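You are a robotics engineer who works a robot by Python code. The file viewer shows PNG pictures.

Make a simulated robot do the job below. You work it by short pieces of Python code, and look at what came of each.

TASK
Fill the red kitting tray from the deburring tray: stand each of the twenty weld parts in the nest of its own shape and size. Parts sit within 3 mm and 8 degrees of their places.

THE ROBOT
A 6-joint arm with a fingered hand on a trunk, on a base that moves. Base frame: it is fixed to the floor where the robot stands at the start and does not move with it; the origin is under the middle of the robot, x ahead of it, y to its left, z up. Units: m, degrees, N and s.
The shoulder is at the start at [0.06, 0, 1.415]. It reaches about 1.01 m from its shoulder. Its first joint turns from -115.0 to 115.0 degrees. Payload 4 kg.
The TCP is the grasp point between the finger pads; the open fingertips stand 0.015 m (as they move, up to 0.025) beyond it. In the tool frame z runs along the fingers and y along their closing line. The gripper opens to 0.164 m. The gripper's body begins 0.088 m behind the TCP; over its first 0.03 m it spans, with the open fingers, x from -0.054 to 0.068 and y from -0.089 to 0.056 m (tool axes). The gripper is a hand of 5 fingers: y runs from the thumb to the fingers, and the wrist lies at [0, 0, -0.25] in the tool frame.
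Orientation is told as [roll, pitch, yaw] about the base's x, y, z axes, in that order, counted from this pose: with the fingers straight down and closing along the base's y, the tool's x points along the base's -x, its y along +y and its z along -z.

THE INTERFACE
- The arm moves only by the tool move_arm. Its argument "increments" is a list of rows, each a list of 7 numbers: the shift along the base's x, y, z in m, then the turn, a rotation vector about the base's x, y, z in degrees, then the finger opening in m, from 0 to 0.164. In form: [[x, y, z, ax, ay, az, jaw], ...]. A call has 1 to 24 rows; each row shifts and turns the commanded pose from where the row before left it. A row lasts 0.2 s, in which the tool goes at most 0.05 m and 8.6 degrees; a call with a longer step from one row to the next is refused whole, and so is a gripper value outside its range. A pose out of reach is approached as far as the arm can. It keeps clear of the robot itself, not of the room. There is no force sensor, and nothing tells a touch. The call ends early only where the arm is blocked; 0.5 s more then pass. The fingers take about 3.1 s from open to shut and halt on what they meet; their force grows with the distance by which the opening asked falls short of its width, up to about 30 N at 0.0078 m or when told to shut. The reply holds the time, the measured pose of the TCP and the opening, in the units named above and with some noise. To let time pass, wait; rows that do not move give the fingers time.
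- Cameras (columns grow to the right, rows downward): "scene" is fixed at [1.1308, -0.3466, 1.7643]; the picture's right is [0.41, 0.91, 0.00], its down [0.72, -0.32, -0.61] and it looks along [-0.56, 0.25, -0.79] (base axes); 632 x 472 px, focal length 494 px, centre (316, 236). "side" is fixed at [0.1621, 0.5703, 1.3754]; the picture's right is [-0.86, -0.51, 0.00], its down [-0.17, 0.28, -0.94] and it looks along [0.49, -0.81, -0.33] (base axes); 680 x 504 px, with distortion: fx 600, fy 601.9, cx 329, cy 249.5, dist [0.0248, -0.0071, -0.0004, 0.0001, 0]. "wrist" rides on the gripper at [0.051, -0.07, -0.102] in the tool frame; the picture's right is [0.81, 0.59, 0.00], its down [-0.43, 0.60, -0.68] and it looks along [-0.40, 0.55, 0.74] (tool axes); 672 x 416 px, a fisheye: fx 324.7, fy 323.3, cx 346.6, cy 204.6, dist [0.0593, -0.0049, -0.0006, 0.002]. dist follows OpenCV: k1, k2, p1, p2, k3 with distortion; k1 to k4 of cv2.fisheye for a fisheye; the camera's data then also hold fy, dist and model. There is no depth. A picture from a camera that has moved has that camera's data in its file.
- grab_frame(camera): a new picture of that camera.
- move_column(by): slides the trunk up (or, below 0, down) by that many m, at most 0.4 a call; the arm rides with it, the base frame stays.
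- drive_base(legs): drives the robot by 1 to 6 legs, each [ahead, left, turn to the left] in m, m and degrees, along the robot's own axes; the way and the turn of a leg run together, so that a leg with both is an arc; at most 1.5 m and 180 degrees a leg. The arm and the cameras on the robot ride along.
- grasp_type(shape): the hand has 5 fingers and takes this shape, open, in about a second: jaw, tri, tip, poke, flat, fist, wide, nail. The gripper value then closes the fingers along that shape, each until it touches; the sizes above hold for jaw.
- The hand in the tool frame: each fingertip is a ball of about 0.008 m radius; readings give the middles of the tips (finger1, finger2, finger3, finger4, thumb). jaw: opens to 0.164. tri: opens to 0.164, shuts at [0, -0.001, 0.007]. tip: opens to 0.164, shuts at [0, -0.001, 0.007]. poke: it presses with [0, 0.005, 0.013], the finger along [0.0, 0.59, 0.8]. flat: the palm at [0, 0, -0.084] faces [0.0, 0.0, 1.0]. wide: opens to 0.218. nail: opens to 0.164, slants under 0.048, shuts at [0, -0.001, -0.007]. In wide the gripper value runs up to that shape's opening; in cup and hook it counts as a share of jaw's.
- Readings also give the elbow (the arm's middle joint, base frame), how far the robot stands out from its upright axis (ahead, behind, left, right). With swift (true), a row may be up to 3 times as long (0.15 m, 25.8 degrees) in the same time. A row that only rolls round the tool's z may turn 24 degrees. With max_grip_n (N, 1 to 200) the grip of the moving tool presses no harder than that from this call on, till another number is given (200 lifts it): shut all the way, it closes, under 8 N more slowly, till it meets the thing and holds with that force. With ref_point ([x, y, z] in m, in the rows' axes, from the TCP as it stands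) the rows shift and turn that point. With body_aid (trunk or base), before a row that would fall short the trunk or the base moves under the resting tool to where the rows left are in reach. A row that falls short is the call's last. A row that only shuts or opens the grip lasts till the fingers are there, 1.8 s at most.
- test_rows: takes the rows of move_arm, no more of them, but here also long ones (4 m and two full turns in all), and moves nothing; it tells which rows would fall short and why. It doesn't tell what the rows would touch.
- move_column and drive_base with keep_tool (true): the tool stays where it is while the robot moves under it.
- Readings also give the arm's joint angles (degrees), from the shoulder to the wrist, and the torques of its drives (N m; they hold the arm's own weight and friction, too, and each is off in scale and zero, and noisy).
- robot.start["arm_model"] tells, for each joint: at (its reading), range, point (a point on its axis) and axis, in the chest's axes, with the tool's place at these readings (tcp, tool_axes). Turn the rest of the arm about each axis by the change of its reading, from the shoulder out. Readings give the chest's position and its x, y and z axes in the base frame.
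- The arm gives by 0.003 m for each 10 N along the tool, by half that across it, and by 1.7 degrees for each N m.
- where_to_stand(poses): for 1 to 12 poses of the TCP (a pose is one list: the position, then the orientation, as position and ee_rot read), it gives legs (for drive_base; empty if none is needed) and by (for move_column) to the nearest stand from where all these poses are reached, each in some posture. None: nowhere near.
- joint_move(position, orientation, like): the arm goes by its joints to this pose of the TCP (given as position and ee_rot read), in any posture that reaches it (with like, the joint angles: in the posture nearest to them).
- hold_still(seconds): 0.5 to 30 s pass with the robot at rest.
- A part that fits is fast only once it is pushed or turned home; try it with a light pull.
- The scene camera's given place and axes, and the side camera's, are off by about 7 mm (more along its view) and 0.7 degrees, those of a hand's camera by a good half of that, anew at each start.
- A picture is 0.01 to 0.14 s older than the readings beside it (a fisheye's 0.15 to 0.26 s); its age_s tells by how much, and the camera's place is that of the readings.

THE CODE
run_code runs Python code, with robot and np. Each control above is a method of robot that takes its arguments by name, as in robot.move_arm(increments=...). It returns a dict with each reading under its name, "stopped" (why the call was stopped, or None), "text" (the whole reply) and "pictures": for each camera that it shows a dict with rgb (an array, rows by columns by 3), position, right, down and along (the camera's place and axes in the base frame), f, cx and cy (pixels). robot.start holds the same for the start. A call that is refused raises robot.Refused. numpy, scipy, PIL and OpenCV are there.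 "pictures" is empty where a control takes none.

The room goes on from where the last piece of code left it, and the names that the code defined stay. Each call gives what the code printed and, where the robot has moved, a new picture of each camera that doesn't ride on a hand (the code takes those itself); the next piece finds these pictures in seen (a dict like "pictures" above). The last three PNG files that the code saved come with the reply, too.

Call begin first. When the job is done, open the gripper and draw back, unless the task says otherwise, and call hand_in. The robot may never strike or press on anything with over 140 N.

Request:
begin()

```text
The code runs in /workdir/runs/start0.
time_s: 0.0
position: [0.259, -0.2614, 1.2528]
ee_rot: [0.0, 0.0, 0.1]
width: 0.164
shape: jaw
fingertips: [[0.0854, -0.0285, 0.0075], [0.0531, 0.0732, 0.0074], [-0.0524, 0.073, 0.0063], [-0.0857, -0.0279, 0.0071], [0.0003, -0.0906, 0.0067]]
joint angles: [52.6, -3.1, 0.0, 139.1, 0.0, 43.9, -142.6]
joint torques: [0.05, -9.95, -0.23, -8.99, -0.01, -0.04, -0.02]
elbow: [0.0708, -0.0156, 1.7679]
trunk travel left (down, up): [-0.943, 0.047]
robot x, y, heading: [0.0037, 0.0001, 0.0]
stands out: [0.356, 0.308, 0.308, 0.36]
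chest position: [0.0007, -0.0015, 1.4148]
chest axes: [[1.0, 0.0, -0.0002], [0.0, 1.0, -0.0001], [0.0002, 0.0001, 1.0]]
at 0 s; pictures: scene, side
```

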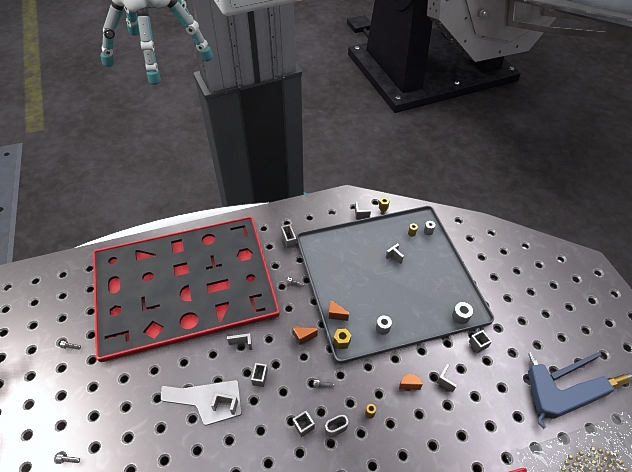

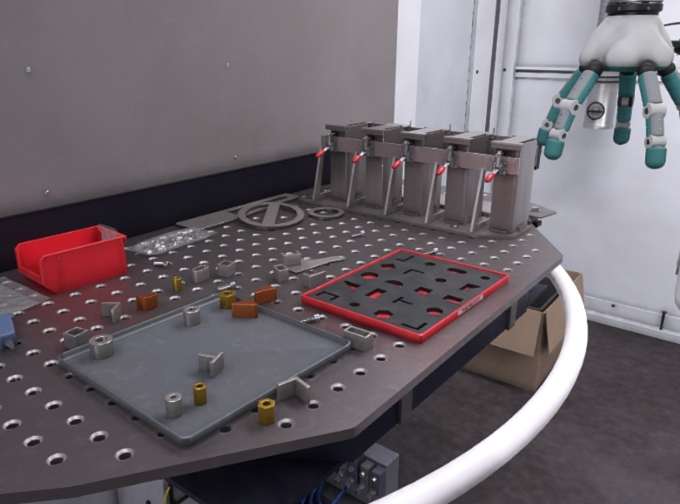

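```python
import json, os, time
from PIL import Image
import cv2
print(os.getcwd(), os.listdir('.'))
s=robot.start
for k,v in s.items():
    if k!='pictures': print(k, v)
for c,p in s['pictures'].items():
    print(c,{k:(v if k!='rgb' else v.shape) for k,v in p.items()})
im=s['pictures']['scene']['rgb']
Image.fromarray(im[170:470,60:540]).resize((1440,900),Image.LANCZOS).save('a.png')
im=s['pictures']['side']['rgb']
Image.fromarray(im[220:460,30:530]).resize((1500,720),Image.LANCZOS).save('b.png')
r=robot.grab_frame(camera='wrist')
print(r.keys()); p=r['pictures']['wrist']; print({k:(v if k!='rgb' else v.shape) for k,v in p.items()})
Image.fromarray(p['rgb']).save('c.png')
```

```text
/workdir/runs/start0 ['now.json', '.link', '.new', '.mark', '.shown', 'printed.txt', 'pics']
stopped None
text time_s: 0.0
position: [0.259, -0.2614, 1.2528]
ee_rot: [0.0, 0.0, 0.1]
width: 0.164
shape: jaw
fingertips: [[0.0854, -0.0285, 0.0075], [0.0531, 0.0732, 0.0074], [-0.0524, 0.073, 0.0063], [-0.0857, -0.0279, 0.0071], [0.0003, -0.0906, 0.0067]]
joint angles: [52.6, -3.1, 0.0, 139.1, 0.0, 43.9, -142.6]
joint torques: [0.05, -9.95, -0.23, -8.99, -0.01, -0.04, -0.02]
elbow: [0.0708, -0.0156, 1.7679]
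trunk travel left (down, up): [-0.943, 0.047]
robot x, y, heading: [0.0037, 0.0001, 0.0]
stands out: [0.356, 0.308, 0.308, 0.36]
chest position: [0.0007, -0.0015, 1.4148]
chest axes: [[1.0, 0.0, -0.0002], [0.0, 1.0, -0.0001], [0.0002, 0.0001, 1.0]]
time_s 0.0
position [0.259, -0.2614, 1.2528]
ee_rot [0.0, 0.0, 0.1]
width 0.164
shape jaw
fingertips [[0.0854, -0.0285, 0.0075], [0.0531, 0.0732, 0.0074], [-0.0524, 0.073, 0.0063], [-0.0857, -0.0279, 0.0071], [0.0003, -0.0906, 0.0067]]
joint angles [52.6, -3.1, 0.0, 139.1, 0.0, 43.9, -142.6]
joint torques [0.05, -9.95, -0.23, -8.99, -0.01, -0.04, -0.02]
elbow [0.0708, -0.0156, 1.7679]
trunk travel left (down, up) [-0.943, 0.047]
robot x, y, heading [0.0037, 0.0001, 0.0]
stands out [0.356, 0.308, 0.308, 0.36]
chest position [0.0007, -0.0015, 1.4148]
chest axes [[1.0, 0.0, -0.0002], [0.0, 1.0, -0.0001], [0.0002, 0.0001, 1.0]]
arm_model {'at': [52.64, -3.05, 0.0, 139.13, -0.01, 43.92, -142.63], 'range': [[-112.0, 112.0], [-18.0, 155.0], [0.0, 0.0], [2.0, 147.0], [-164.0, 164.0], [-81.0, 81.0], [-172.0, 172.0]], 'point': [[0.0597, -0.0002, -0.0997], [0.0597, -0.0002, 0.0003], [0.0563, 0.0043, 0.106], [0.0719, -0.0162, 0.3547], [0.1433, -0.1099, 0.2885], [0.2591, -0.2614, 0.0905], [0.2591, -0.2614, 0.0205]], 'axis': [[0.0002, 0.0001, -1.0], [0.7948, 0.6068, 0.0002], [0.0, 0.0, 0.0], [0.7948, 0.6068, 0.0002], [0.4211, -0.5512, -0.7203], [0.7947, 0.607, 0.0001], [0.0001, 0.0, -1.0]], 'slides': [False, False, False, False, False, False, False], 'tcp': [0.2591, -0.2614, -0.1595], 'tool_axes': [[-1.0, 0.0, -0.0001], [0.0, 1.0, 0.0], [0.0001, 0.0, -1.0]]}
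scene {'position': array([ 1.1308, -0.3466,  1.7643]), 'right': array([0.4108, 0.9117, 0.    ]), 'down': array([ 0.7191, -0.324 , -0.6148]), 'along': array([-0.5605,  0.2526, -0.7887]), 'f': 494.5, 'cx': 316.0, 'cy': 236.0, 'age_s': 0.091, 'rgb': (472, 632, 3)}
wrist {'position': array([ 0.2098, -0.3315,  1.3564]), 'right': array([-8.091e-01,  5.877e-01,  6.000e-04]), 'down': array([0.4334, 0.5957, 0.6762]), 'along': array([ 0.397 ,  0.5474, -0.7368]), 'f': 324.7, 'cx': 346.6, 'cy': 204.6, 'fy': 323.3, 'dist': array([ 0.0593, -0.0049, -0.0006,  0.002 ]), 'model': 'fisheye', 'age_s': 0.188, 'rgb': (416, 672, 3)}
side {'position': array([0.1621, 0.5703, 1.3754]), 'right': array([-0.8578, -0.514 ,  0.    ]), 'down': array([-0.169 ,  0.282 , -0.9444]), 'along': array([ 0.4855, -0.8101, -0.3287]), 'f': 600.0, 'cx': 329.0, 'cy': 249.5, 'fy': 601.9, 'dist': array([ 0.0248, -0.0071, -0.0004,  0.0001,  0.    ]), 'model': 'radial', 'age_s': 0.104, 'rgb': (504, 680, 3)}
dict_keys(['stopped', 'text', 'taken', 'pictures'])
{'position': array([ 0.2098, -0.3315,  1.3564]), 'right': array([-8.091e-01,  5.877e-01,  6.000e-04]), 'down': array([0.4334, 0.5957, 0.6762]), 'along': array([ 0.397 ,  0.5474, -0.7368]), 'f': 324.7, 'cx': 346.6, 'cy': 204.6, 'fy': 323.3, 'dist': array([ 0.0593, -0.0049, -0.0006,  0.002 ]), 'model': 'fisheye', 'age_s': 0.188, 'rgb': (416, 672, 3)}
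at 0 s; pictures: a.png, b.png, c.png
```

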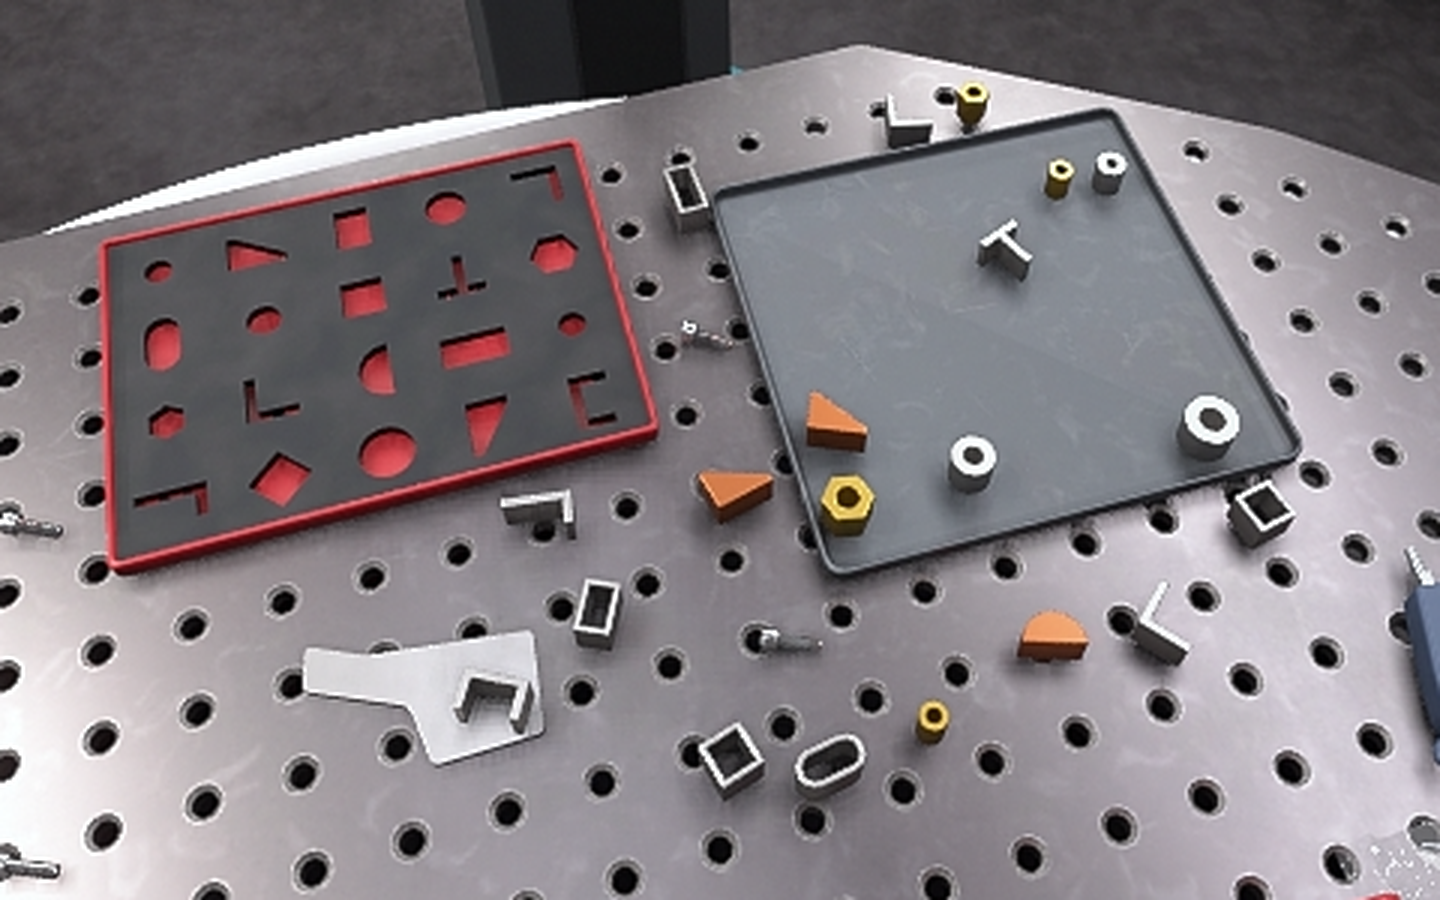

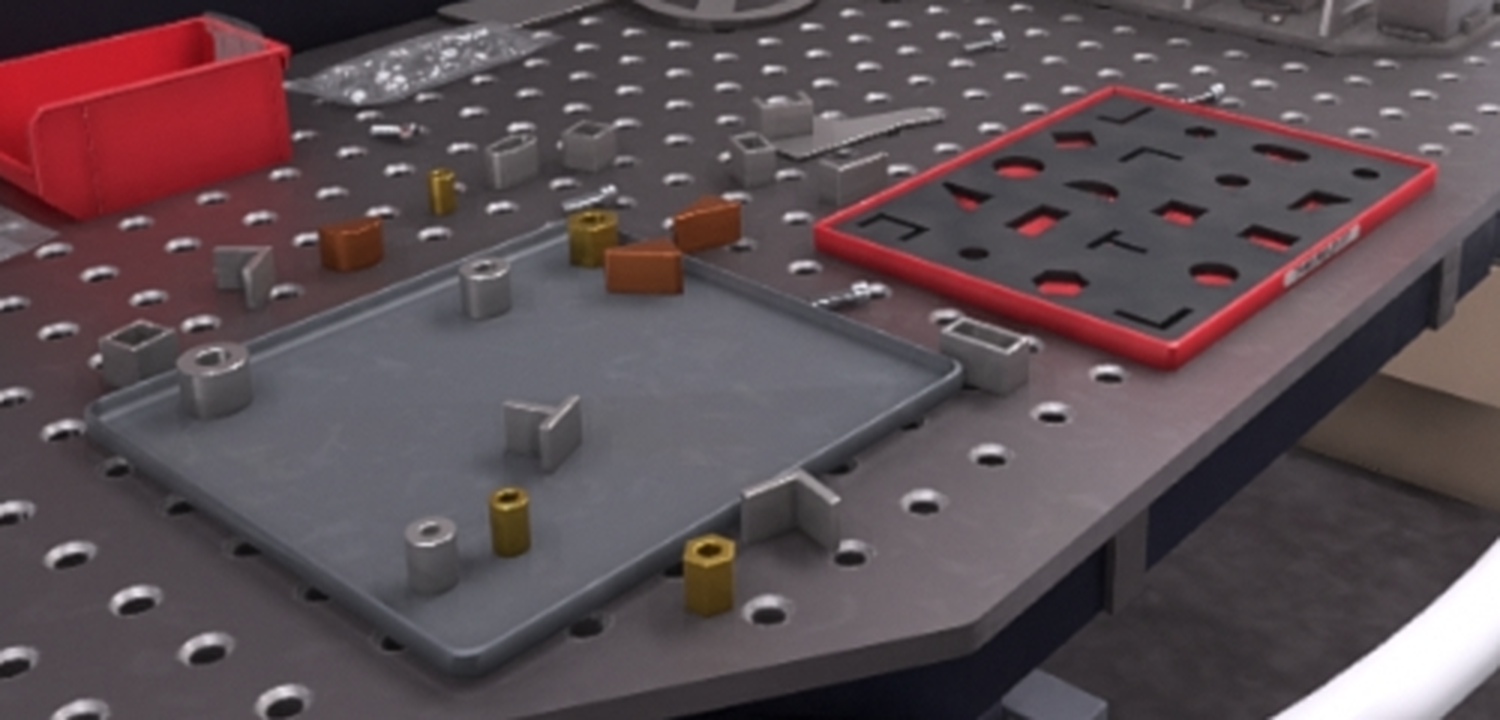

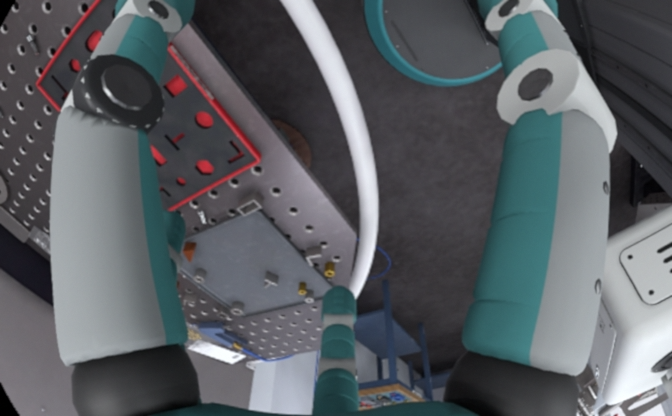

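```python
lib = r'''
import numpy as np, cv2, time, pickle
from PIL import Image, ImageDraw
from scipy.spatial.transform import Rotation as Rot
from scipy.optimize import least_squares
np.set_printoptions(precision=4,suppress=True,linewidth=160)
def camR(p):
    R=np.array([p['right'],p['down'],p['along']],float).T
    u,_,vt=np.linalg.svd(R); return u@vt
def unproj_c(p,uv):
    uv=np.atleast_2d(np.array(uv,float))
    fx=p['f']; fy=p.get('fy',fx)
    x=(uv[:,0]-p['cx'])/fx; y=(uv[:,1]-p['cy'])/fy
    m=p.get('model')
    if m=='fisheye':
        k=p['dist']; td=np.hypot(x,y); t=td.copy()
        for _ in range(12):
            t2=t*t
            f=t*(1+k[0]*t2+k[1]*t2**2+k[2]*t2**3+k[3]*t2**4)-td
            df=1+3*k[0]*t2+5*k[1]*t2**2+7*k[2]*t2**3+9*k[3]*t2**4
            t=t-f/df
        s=np.sin(t)/np.maximum(td,1e-12)
        d=np.stack([x*s,y*s,np.cos(t)],1)
    else:
        if m=='radial':
            q=cv2.undistortPoints(np.stack([x,y],1)[:,None],np.eye(3),np.array(p['dist']))[:,0]; x,y=q[:,0],q[:,1]
        d=np.stack([x,y,np.ones_like(x)],1); d/=np.linalg.norm(d,axis=1)[:,None]
    return d
def rays(p,uv): return unproj_c(p,uv)@camR(p).T
def proj_c(p,c):
    fx=p['f']; fy=p.get('fy',fx); m=p.get('model')
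    if m=='fisheye':
        k=p['dist']; r=np.hypot(c[:,0],c[:,1]); t=np.arctan2(r,c[:,2]); t2=t*t
        td=t*(1+k[0]*t2+k[1]*t2**2+k[2]*t2**3+k[3]*t2**4); s=td/np.maximum(r,1e-12)
        x=c[:,0]*s; y=c[:,1]*s
    else:
        x=c[:,0]/c[:,2]; y=c[:,1]/c[:,2]
        if m=='radial':
            k=p['dist']; r2=x*x+y*y; g=1+k[0]*r2+k[1]*r2*r2+k[4]*r2**3
            x,y=x*g+2*k[2]*x*y+k[3]*(r2+2*x*x), y*g+k[2]*(r2+2*y*y)+2*k[3]*x*y
    return np.stack([x*fx+p['cx'],y*fy+p['cy']],1)
def proj(p,X):
    X=np.atleast_2d(np.array(X,float))
    return proj_c(p,(X-p['position'])@camR(p))
def onz(p,uv,z):
    d=rays(p,uv); o=np.array(p['position'])
    return o+d*((z-o[2])/d[:,2])[:,None]
def tri(obs):
    A=np.zeros((3,3)); b=np.zeros(3); L=[]
    for p,uv in obs:
        d=rays(p,uv)[0]; M=np.eye(3)-np.outer(d,d); A+=M; b+=M@p['position']; L.append((M,p['position']))
    X=np.linalg.solve(A,b)
    return X,[np.linalg.norm(M@(X-o)) for M,o in L]
def ortho(p,x0,x1,y0,y1,z,res=0.0005,img=None):
    # picture: up = +x, left = +y
    xs=x1-(np.arange(int(round((x1-x0)/res)))+.5)*res; ys=y1-(np.arange(int(round((y1-y0)/res)))+.5)*res
    X,Y=np.meshgrid(xs,ys,indexing='ij')
    uv=proj(p,np.stack([X.ravel(),Y.ravel(),np.full(X.size,z)],1)).astype(np.float32)
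    return cv2.remap(p['rgb'] if img is None else img,uv[:,0].reshape(X.shape),uv[:,1].reshape(X.shape),cv2.INTER_CUBIC)
R0=np.diag([-1.,1,-1])
def Rof(e): return Rot.from_euler('xyz',e,degrees=True).as_matrix()@R0
def eof(R): return Rot.from_matrix(R@R0).as_euler('xyz',degrees=True)
def save(a,n,s=1):
    im=Image.fromarray(np.ascontiguousarray(a))
    if s!=1: im=im.resize((int(im.width*s),int(im.height*s)),Image.BICUBIC)
    im.save(n)
'''
open('lib.py','w').write(lib); exec(lib)
S0=robot.start['pictures']['scene']; D0=robot.start['pictures']['side']
def a(u,v): return ((u+.5)/3-.5+60,(v+.5)/3-.5+170)
def b(u,v): return ((u+.5)/3-.5+30,(v+.5)/3-.5+220)
for n,u,v in [('TR',(578,143),(1175,348)),('BR',(657,428),(817,232)),('BL',(113,565),(1115,90)),('TL',(103,243),(1437,165)),
 ('hexsmall',(973,92),(709,549)),('brass',(1060,168),(509,496)),('steel s',(1110,163),(431,530)),('big',(1212,418),(213,357)),('mid',(973,455),(486,266)),('hexbig',(847,496),(594,218)),('brass2',(933,714),(442,174)),
 ('hole',(945,96),(768,612)),('hole',(610,176),(1107,374)),('hole',(748,144),(989,457))]:
    print(n,tri([(S0,a(*u)),(D0,b(*v))]))
```

```text
TR (array([ 0.4575, -0.1915,  0.9593]), [np.float64(0.0002560552563959194), np.float64(0.0002560552563958827)])
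BR (array([ 0.6921, -0.2241,  0.9568]), [np.float64(0.0004848975103319774), np.float64(0.000484897510331873)])
BL (array([ 0.648 , -0.5432,  0.9568]), [np.float64(0.002151738927252458), np.float64(0.002151738927252511)])
TL (array([ 0.4124, -0.511 ,  0.9594]), [np.float64(0.002755081010524872), np.float64(0.0027550810105249064)])
hexsmall (array([0.5398, 0.0821, 0.971 ]), [np.float64(0.0016585985482029573), np.float64(0.0016585985482030982)])
brass (array([0.6286, 0.0996, 0.9758]), [np.float64(0.001191161416452188), np.float64(0.0011911614164522098)])
steel s (array([0.6386, 0.1336, 0.9753]), [np.float64(0.001195339915639367), np.float64(0.0011953399156393032)])
big (array([0.8332, 0.0808, 0.9757]), [np.float64(0.000339660889096423), np.float64(0.0003396608890962814)])
mid (array([ 0.7953, -0.0626,  0.9747]), [np.float64(0.0002692622625060897), np.float64(0.0002692622625061768)])
hexbig (array([ 0.7886, -0.1424,  0.9742]), [np.float64(3.321077143002576e-06), np.float64(3.321077143005729e-06)])
brass2 (array([ 0.9196, -0.156 ,  0.969 ]), [np.float64(0.0007683320684148937), np.float64(0.0007683320684149333)])
hole (array([0.5166, 0.0749, 0.9462]), [np.float64(0.0021208760152838482), np.float64(0.002120876015283933)])
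hole (array([ 0.4855, -0.1773,  0.9446]), [np.float64(0.002254133015320674), np.float64(0.002254133015320802)])
hole (array([ 0.4984, -0.0762,  0.9447]), [np.float64(0.002179364455507869), np.float64(0.0021793644555078095)])
at 0 s; pictures: none, as the robot has not moved
```

```python
o=ortho(S0,0.35,1.05,-0.6,0.25,0.957,res=0.0006); save(o,'a.png')
print(o.shape)
print(robot.where_to_stand(poses=[[0.45,-0.5,0.96,0,0,0],[0.92,-0.25,0.96,0,0,0],[0.9,0.1,0.96,0,0,0],[0.52,0.1,1.1,0,0,0]])['text'])
```

```text
(1167, 1417, 3)
legs: [[0.3, -0.225, 0.0]]
by: -0.1
at 0 s; pictures: scene, side, a.png
```

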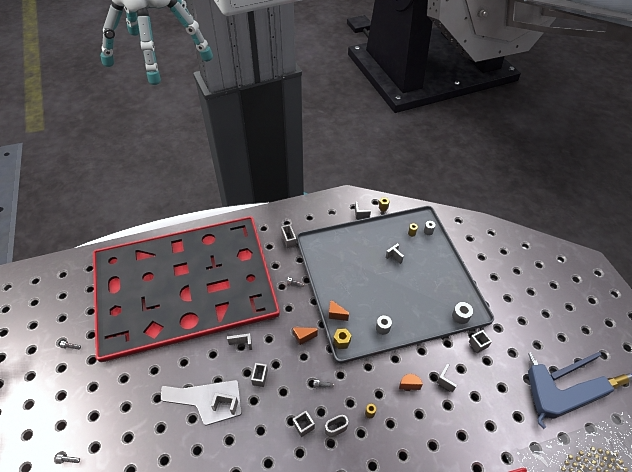

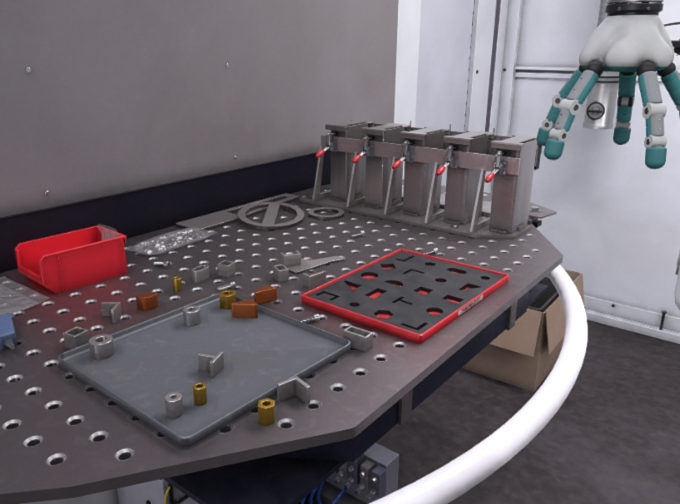

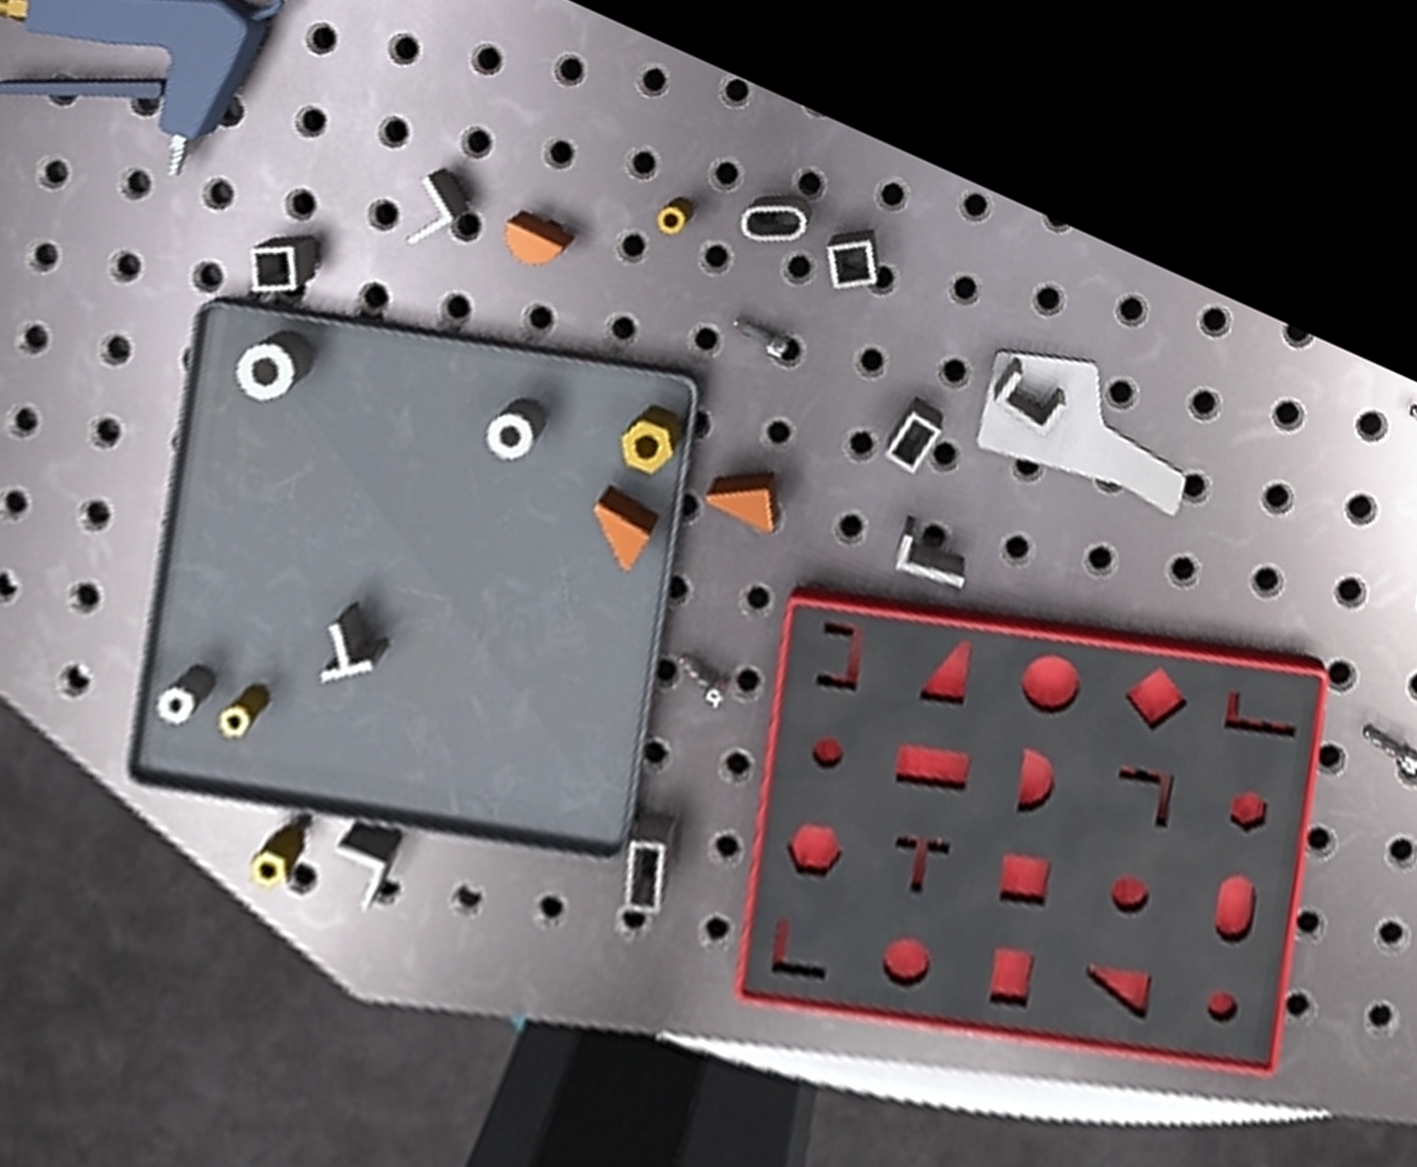

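```python
ims=[]
for sh in ['tip','tri','nail']:
    r=robot.grasp_type(shape=sh); print(sh,r['width'],r['fingertips'])
    for w in [0.06,0.04,0.02]:
        r=robot.move_arm(increments=[[0,0,0,0,0,0,w]]*3)
        print(' ',w,r['width'],r['fingertips'],r['position'],r['ee_rot'],r['time_s'],list(r['pictures'].keys()))
        if w==0.04:
            ims.append(robot.grab_frame(camera='wrist')['pictures']['wrist']['rgb'])
print(r['text'])
save(np.vstack(ims),'a.png')
```

```text
tip 0.164 [[0.1114, -0.0366, -0.0085], [0.0531, 0.0732, 0.0074], [-0.0524, 0.073, 0.0063], [-0.1109, -0.0364, -0.0089], [0.0003, -0.0906, 0.0067]]
  0.06 0.0605 [[0.1131, -0.0372, -0.0105], [0.0219, 0.0309, 0.0061], [-0.0223, 0.0311, 0.0064], [-0.1127, -0.0378, -0.0101], [-0.0004, -0.038, 0.007]] [0.259, -0.2614, 1.2528] [0.0, 0.0, 0.1] 3.9 []
  0.04 0.0408 [[0.1123, -0.036, -0.0111], [0.0162, 0.0226, 0.0056], [-0.0159, 0.0214, 0.006], [-0.1117, -0.0363, -0.0112], [0.0, -0.0277, 0.0055]] [0.259, -0.2614, 1.2528] [0.0, 0.0, 0.1] 5.5 []
  0.02 0.0189 [[0.1106, -0.0358, -0.008], [0.0099, 0.0137, 0.006], [-0.0097, 0.0147, 0.0058], [-0.1099, -0.0359, -0.0071], [-0.0001, -0.0171, 0.0059]] [0.259, -0.2614, 1.2528] [0.0, 0.0, 0.1] 7.5 []
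tri 0.1634 [[0.1132, -0.0376, -0.0111], [0.0521, 0.071, 0.0084], [-0.0518, 0.0703, 0.0081], [-0.1137, -0.0369, -0.0111], [-0.0004, -0.0893, 0.0084]]
  0.06 0.059 [[0.1107, -0.0363, -0.0083], [0.0223, 0.0312, 0.0066], [-0.0219, 0.0314, 0.0074], [-0.1109, -0.0359, -0.0098], [-0.0005, -0.0388, 0.007]] [0.259, -0.2614, 1.2529] [0.0, 0.0, 0.1] 11.2 []
  0.04 0.0388 [[0.1097, -0.0363, -0.0081], [0.016, 0.0217, 0.006], [-0.0163, 0.0222, 0.0056], [-0.1096, -0.0358, -0.0081], [-0.0007, -0.0282, 0.0072]] [0.259, -0.2614, 1.2528] [0.0, 0.0, 0.1] 12.9 []
  0.02 0.0194 [[0.1132, -0.0369, -0.0109], [0.0106, 0.014, 0.0063], [-0.0107, 0.0139, 0.0061], [-0.1086, -0.0361, -0.007], [0.0004, -0.0177, 0.0071]] [0.259, -0.2614, 1.2528] [0.0, 0.0, 0.1] 14.7 []
nail 0.1548 [[0.1132, -0.0369, -0.0109], [0.0519, 0.0725, 0.008], [-0.0518, 0.0717, 0.0081], [-0.1098, -0.0355, -0.0066], [-0.0003, -0.0877, 0.0073]]
  0.06 0.0596 [[0.1125, -0.0362, -0.011], [0.0219, 0.0309, -0.0002], [-0.0223, 0.0313, -0.0001], [-0.1112, -0.036, -0.0087], [-0.0003, -0.038, -0.0014]] [0.259, -0.2614, 1.2528] [0.0, 0.0, 0.1] 19.1 []
  0.04 0.0405 [[0.1125, -0.0367, -0.0107], [0.016, 0.0228, -0.0079], [-0.0165, 0.0231, -0.0081], [-0.1088, -0.0362, -0.0086], [0.0001, -0.0273, -0.0069]] [0.259, -0.2614, 1.2528] [0.0, 0.0, 0.1] 21.1 []
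  0.02 0.0191 [[0.1125, -0.0367, -0.0107], [0.0098, 0.0141, -0.0067], [-0.0102, 0.0137, -0.007], [-0.1121, -0.0367, -0.0119], [0.0, -0.0179, -0.0079]] [0.259, -0.2614, 1.2528] [0.0, 0.0, 0.1] 22.9 []
time_s: 22.9
position: [0.259, -0.2614, 1.2528]
ee_rot: [0.0, 0.0, 0.1]
width: 0.0191
shape: nail
fingertips: [[0.1125, -0.0367, -0.0107], [0.0098, 0.0141, -0.0067], [-0.0102, 0.0137, -0.007], [-0.1121, -0.0367, -0.0119], [0.0, -0.0179, -0.0079]]
joint angles: [52.6, -3.1, 0.0, 139.1, 0.0, 43.9, -142.6]
joint torques: [0.11, -9.88, -0.3, -8.91, 0.0, -0.07, -0.02]
elbow: [0.0708, -0.0156, 1.7679]
joints allow a turn about the tool's z of: [310.0, -30.0]
trunk travel left (down, up): [-0.943, 0.047]
robot x, y, heading: [0.0037, 0.0001, 0.0]
stands out: [0.385, 0.308, 0.308, 0.357]
chest position: [0.0007, -0.0015, 1.4148]
chest axes: [[1.0, 0.0, -0.0002], [0.0, 1.0, -0.0001], [0.0002, 0.0001, 1.0]]
at 23 s; pictures: scene, side, a.png
```

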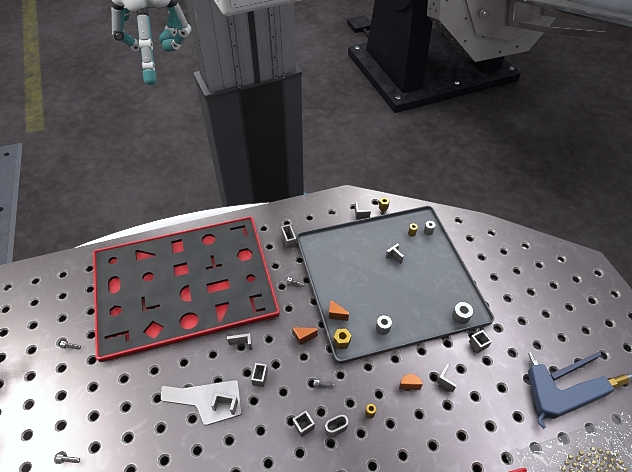

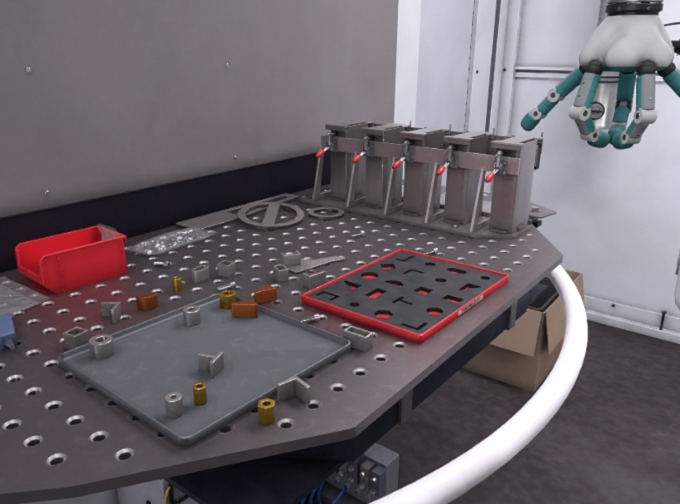

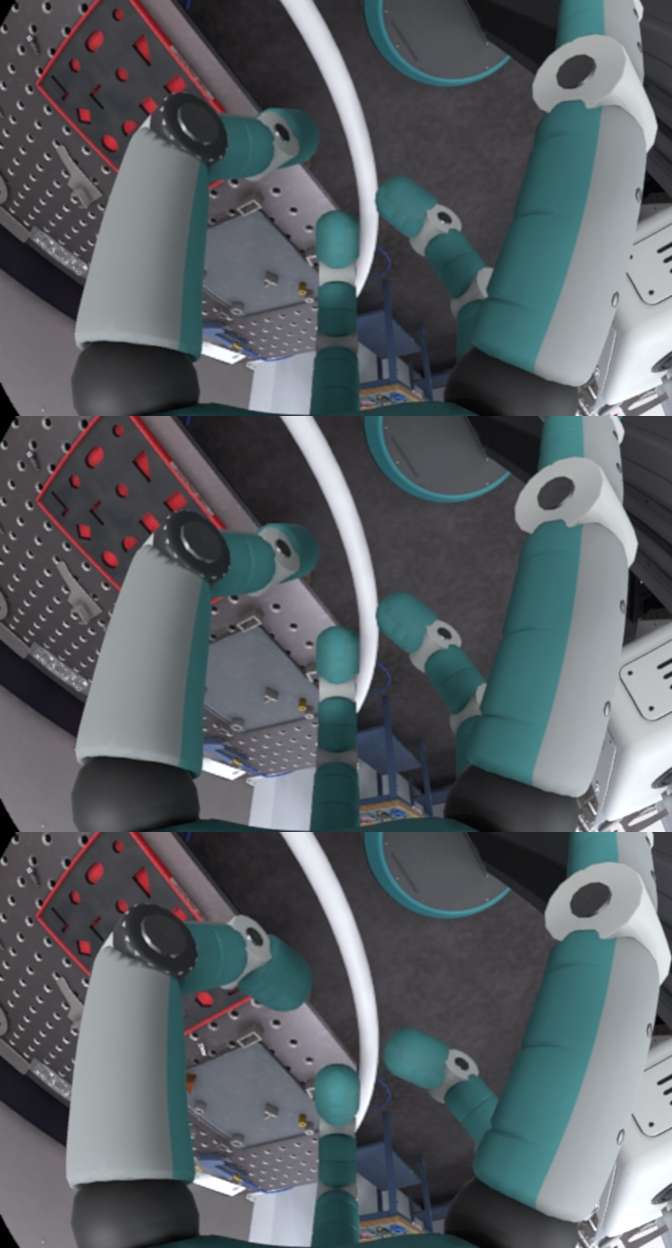

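```python
lib2=r'''
ST={}
def upd(r):
    ST['r']=r; ST['p']=np.array(r['position']); ST['R']=Rof(r['ee_rot']); ST['w']=r['width']
    if r.get('stopped'): print('STOPPED:',r['stopped'])
    return r
def rows_to(p0,Ra,p1,Rb,w,step=0.035,astep=7.0):
    dp=np.array(p1)-p0; rv=Rot.from_matrix(Rb@Ra.T).as_rotvec(degrees=True)
    n=max(1,int(np.ceil(max(np.linalg.norm(dp)/step,np.linalg.norm(rv)/astep))))
    return [list(dp/n)+list(rv/n)+[w]]*n
def run_rows(rows,**k):
    for i in range(0,len(rows),24):
        r=upd(robot.move_arm(increments=[[float(v) for v in x] for x in rows[i:i+24]],**k))
        if r.get('stopped'): break
    return r
def goto(p,e=None,R=None,w=None,step=0.035,astep=7.0,**k):
    if R is None: R=ST['R'] if e is None else Rof(e)
    if w is not None: ST['wc']=w
    return run_rows(rows_to(ST['p'],ST['R'],p,R,ST['wc'],step,astep),**k)
def grab(c='wrist'):
    p=dict(robot.grab_frame(camera=c)['pictures'][c]); p['tp']=ST['p'].copy(); p['tR']=ST['R'].copy(); p['r']={k:v for k,v in ST['r'].items() if k not in('pictures','text')}
    return p
def still(t=0.5): return upd(robot.hold_still(seconds=t))
'''
open('lib2.py','w').write(lib2); exec(lib2)
ims=[]
for sh in ['flat','wide','fist','poke']:
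    r=upd(robot.grasp_type(shape=sh)); still(); print(sh,r['width'],r['fingertips'],r['position'])
    ims.append(grab()['rgb'])
save(np.vstack([np.hstack(ims[:2]),np.hstack(ims[2:])]),'a.png')
```

```text
flat 0.0 [[0.029, -0.0047, 0.016], [0.0152, 0.0215, 0.0156], [-0.0123, 0.0245, 0.015], [-0.0289, -0.003, 0.016], [0.0, 0.0254, -0.0096]] [0.259, -0.2614, 1.2528]
wide 0.2095 [[0.1098, -0.0351, -0.0084], [0.0688, 0.0937, -0.009], [-0.0681, 0.0928, -0.0086], [-0.1093, -0.0346, -0.0094], [0.0007, -0.1124, -0.0084]] [0.259, -0.2615, 1.2529]
fist 0.0002 [[-0.0134, -0.0158, -0.0175], [0.0054, -0.0132, -0.012], [0.0021, 0.0089, -0.0017], [0.0063, 0.0011, -0.0104], [0.0006, 0.0167, -0.0261]] [0.259, -0.2615, 1.2529]
poke 0.0002 [[0.0241, -0.0078, -0.0298], [0.015, 0.0199, -0.0275], [-0.0152, 0.0198, -0.0296], [-0.0239, -0.0071, -0.0314], [-0.0003, 0.0025, 0.0064]] [0.259, -0.2614, 1.2529]
at 30 s; pictures: scene, side, a.png
```

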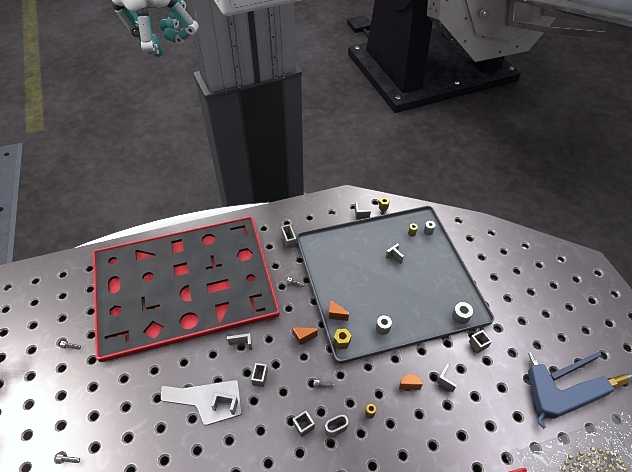

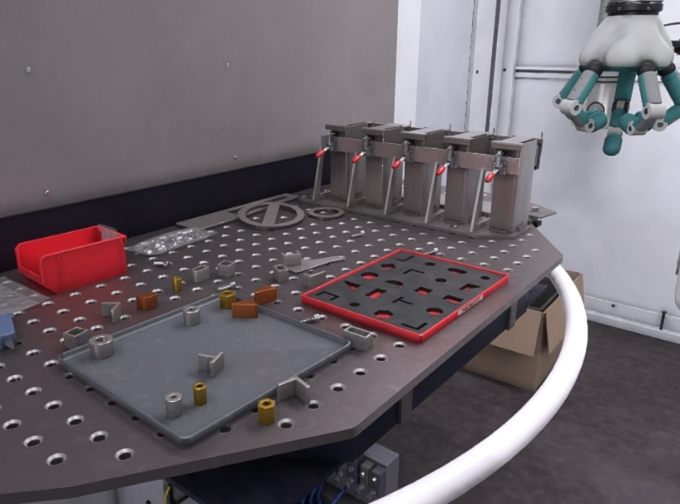

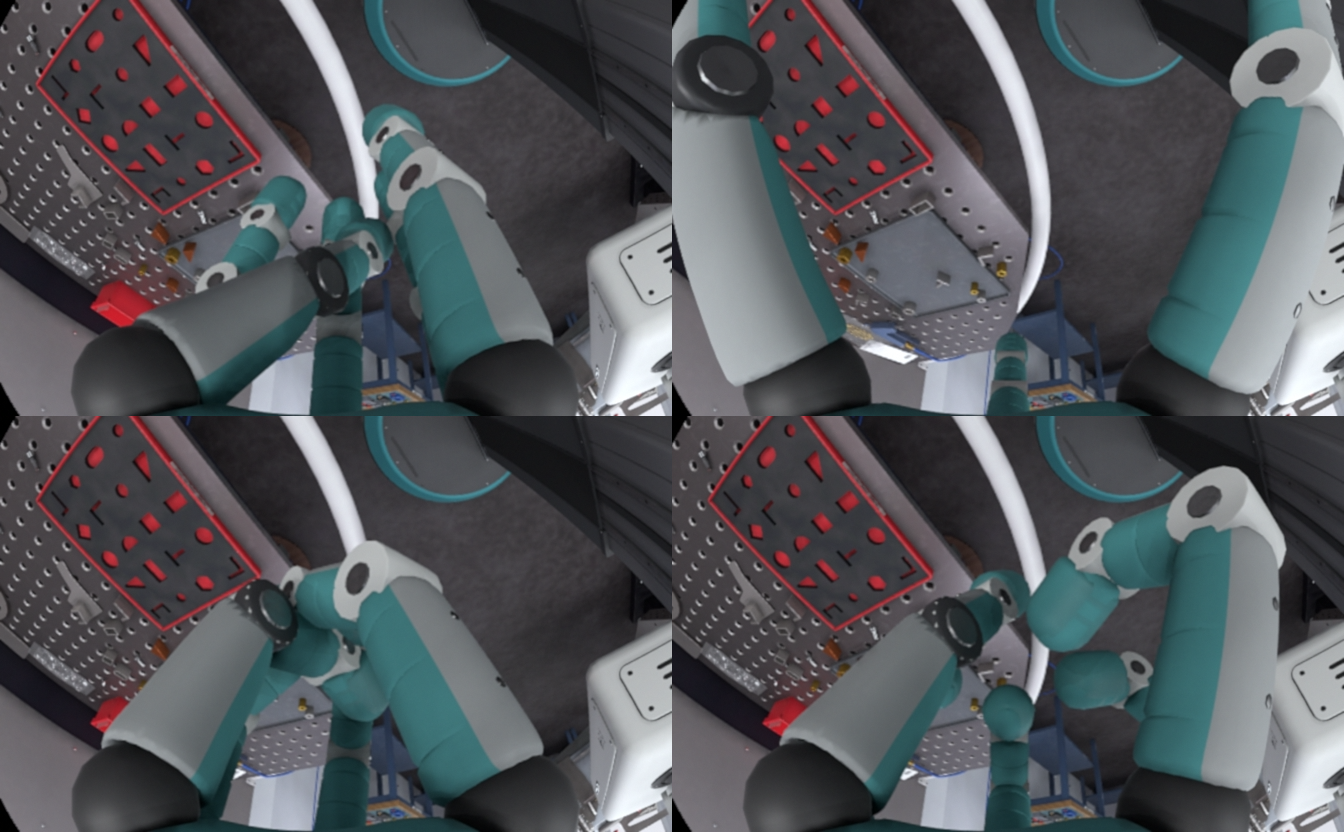

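```python
r=upd(robot.grasp_type(shape='wide')); ST['wc']=0.218; still()
W0=grab()
sd=[(558,272),(572,300),(576,330),(568,370),(540,410),(490,450),(440,482),(405,500)]
wr=[(298,0),(320,45),(343,95),(360,145),(368,195),(367,245),(358,290)]
def res(q):
    P=np.vstack([onz(D0,sd,q[3]),onz(W0,wr,q[3])])
    return np.hypot(P[:,0]-q[0],P[:,1]-q[1])-q[2]
s=least_squares(res,[1.2,-0.3,0.9,0.85]); print(s.x,s.fun)
print(onz(W0,wr,s.x[3])); print(onz(D0,sd,s.x[3]))
print(onz(W0,[(365,10),(385,55),(440,85),(500,65),(290,125),(310,155),(300,170)],0.0))
print(onz(W0,[(365,10),(385,55),(440,85),(500,65)],0.2))
# column
print(onz(S0,[(197,75),(250,100),(302,72)],1.0))
save(W0['rgb'],'a.png',2)
```

```text
[ 1.4695 -0.5002  1.1752  0.8113] [-0.0055 -0.001   0.0036  0.0107  0.0094  0.0009 -0.0032 -0.0067 -0.0016 -0.0053 -0.0031 -0.0003 -0.0015 -0.003   0.0067]
[[ 0.3095 -0.3227  0.8113]
 [ 0.3285 -0.2422  0.8113]
 [ 0.3524 -0.1456  0.8113]
 [ 0.3885 -0.0402  0.8113]
 [ 0.4481  0.0779  0.8113]
 [ 0.5447  0.2199  0.8113]
 [ 0.6864  0.385   0.8113]]
[[ 0.3991 -0.9719  0.8113]
 [ 0.3355 -0.8048  0.8113]
 [ 0.3003 -0.6498  0.8113]
 [ 0.2839 -0.4746  0.8113]
 [ 0.2986 -0.3205  0.8113]
 [ 0.3379 -0.1798  0.8113]
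 [ 0.376  -0.0787  0.8113]
 [ 0.4027 -0.0234  0.8113]]
[[ 0.273  -0.1206  0.    ]
 [ 0.3122  0.0831  0.    ]
 [ 0.1807  0.3348  0.    ]
 [-0.1033  0.3941  0.    ]
 [ 0.8558  0.1046  0.    ]
 [ 0.8899  0.294   0.    ]
 [ 0.9926  0.335   0.    ]]
[[ 0.2637 -0.1517  0.2   ]
 [ 0.2971  0.0219  0.2   ]
 [ 0.185   0.2366  0.2   ]
 [-0.0571  0.2871  0.2   ]]
[[-0.0295 -0.1665  1.    ]
 [ 0.1278 -0.0752  1.    ]
 [ 0.0714  0.0902  1.    ]]
at 32 s; pictures: scene, side, a.png
```

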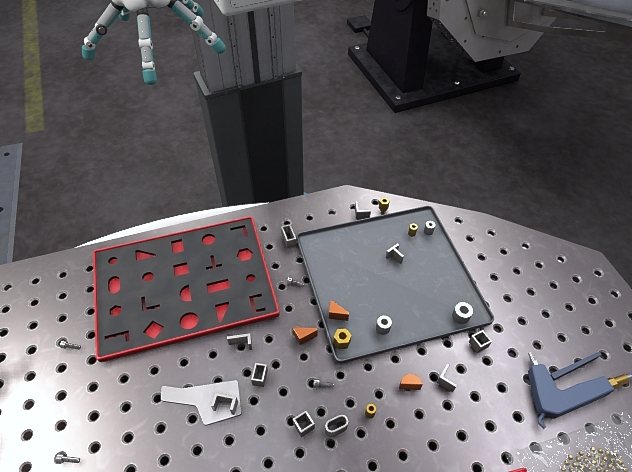

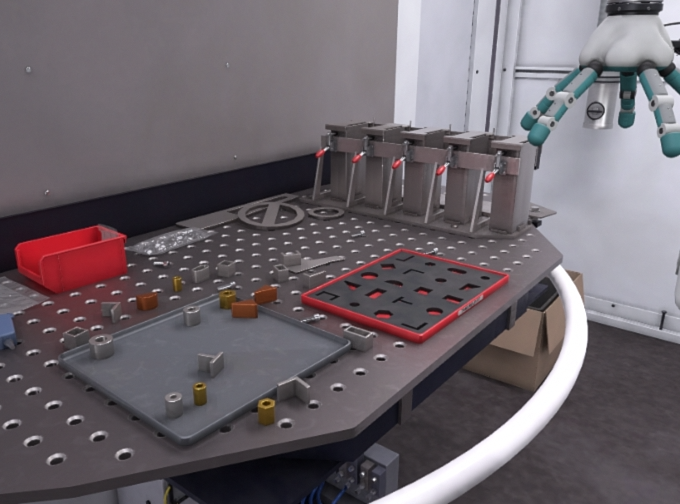

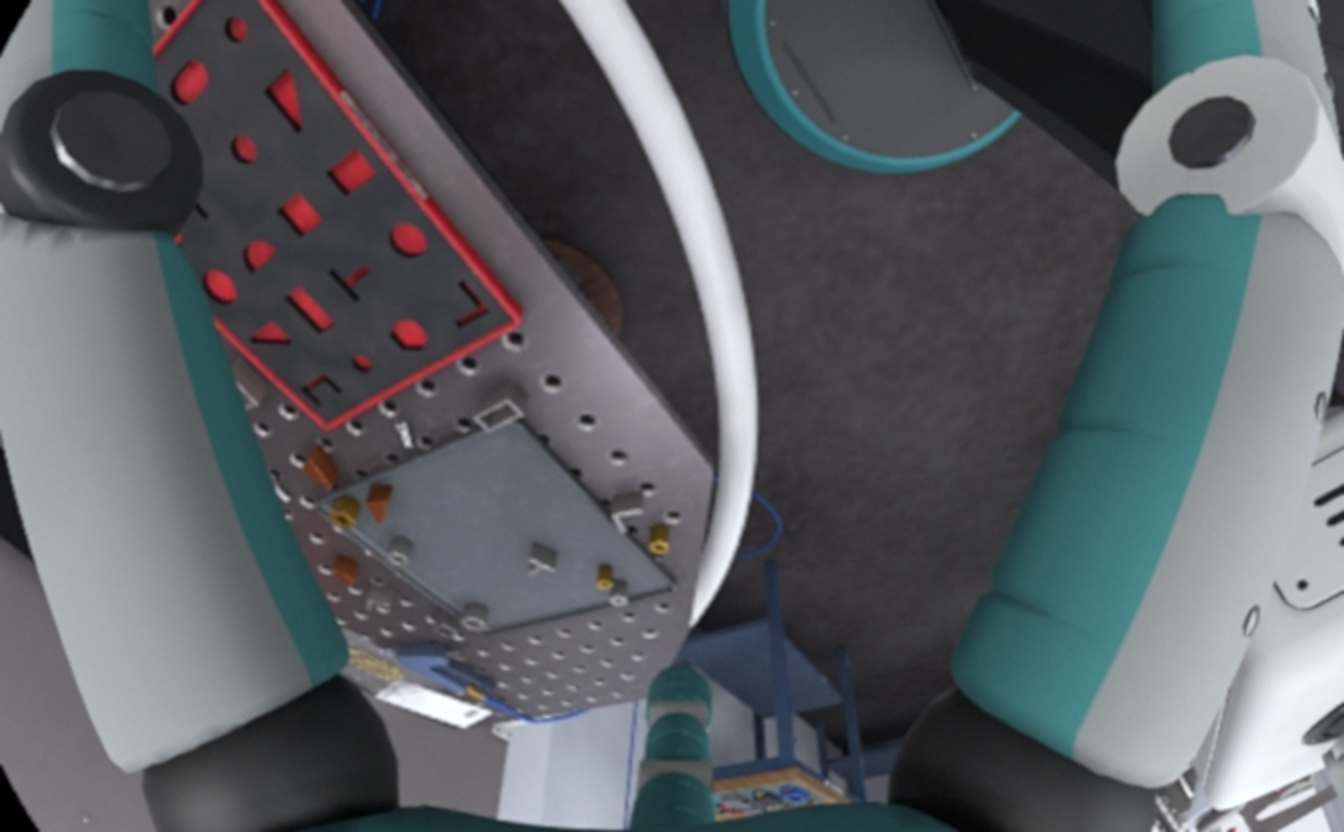

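```python
save(S0['rgb'][0:240,160:360],'a.png',4)
goto([0.30,-0.26,1.25],e=[0,0,45]); still(); W1=grab(); print(ST['r']['text'])
goto([0.30,-0.2,1.15],e=[0,0,90]); still(); W2=grab()
save(np.vstack([W1['rgb'],W2['rgb']]),'b.png',1.5)
```

```text
time_s: 34.1
position: [0.2929, -0.26, 1.2523]
ee_rot: [0.2, 0.4, 35.2]
width: 0.2168
shape: wide
fingertips: [[0.1124, -0.0357, -0.0114], [0.0696, 0.0955, -0.0111], [-0.069, 0.0959, -0.0109], [-0.1123, -0.0358, -0.0105], [0.0004, -0.1162, -0.0132]]
joint angles: [47.9, 0.2, 0.0, 135.8, -0.6, 44.1, -172.6]
joint torques: [0.07, -11.04, -0.19, -9.04, -0.04, -0.08, -0.01]
elbow: [0.0864, -0.0277, 1.7673]
trunk travel left (down, up): [-0.943, 0.047]
robot x, y, heading: [0.0037, 0.0001, 0.0]
stands out: [0.418, 0.308, 0.308, 0.377]
chest position: [0.0009, -0.0016, 1.4148]
chest axes: [[1.0, 0.0, -0.0003], [0.0, 1.0, -0.0001], [0.0003, 0.0001, 1.0]]
at 35 s; pictures: scene, side, a.png, b.png
```

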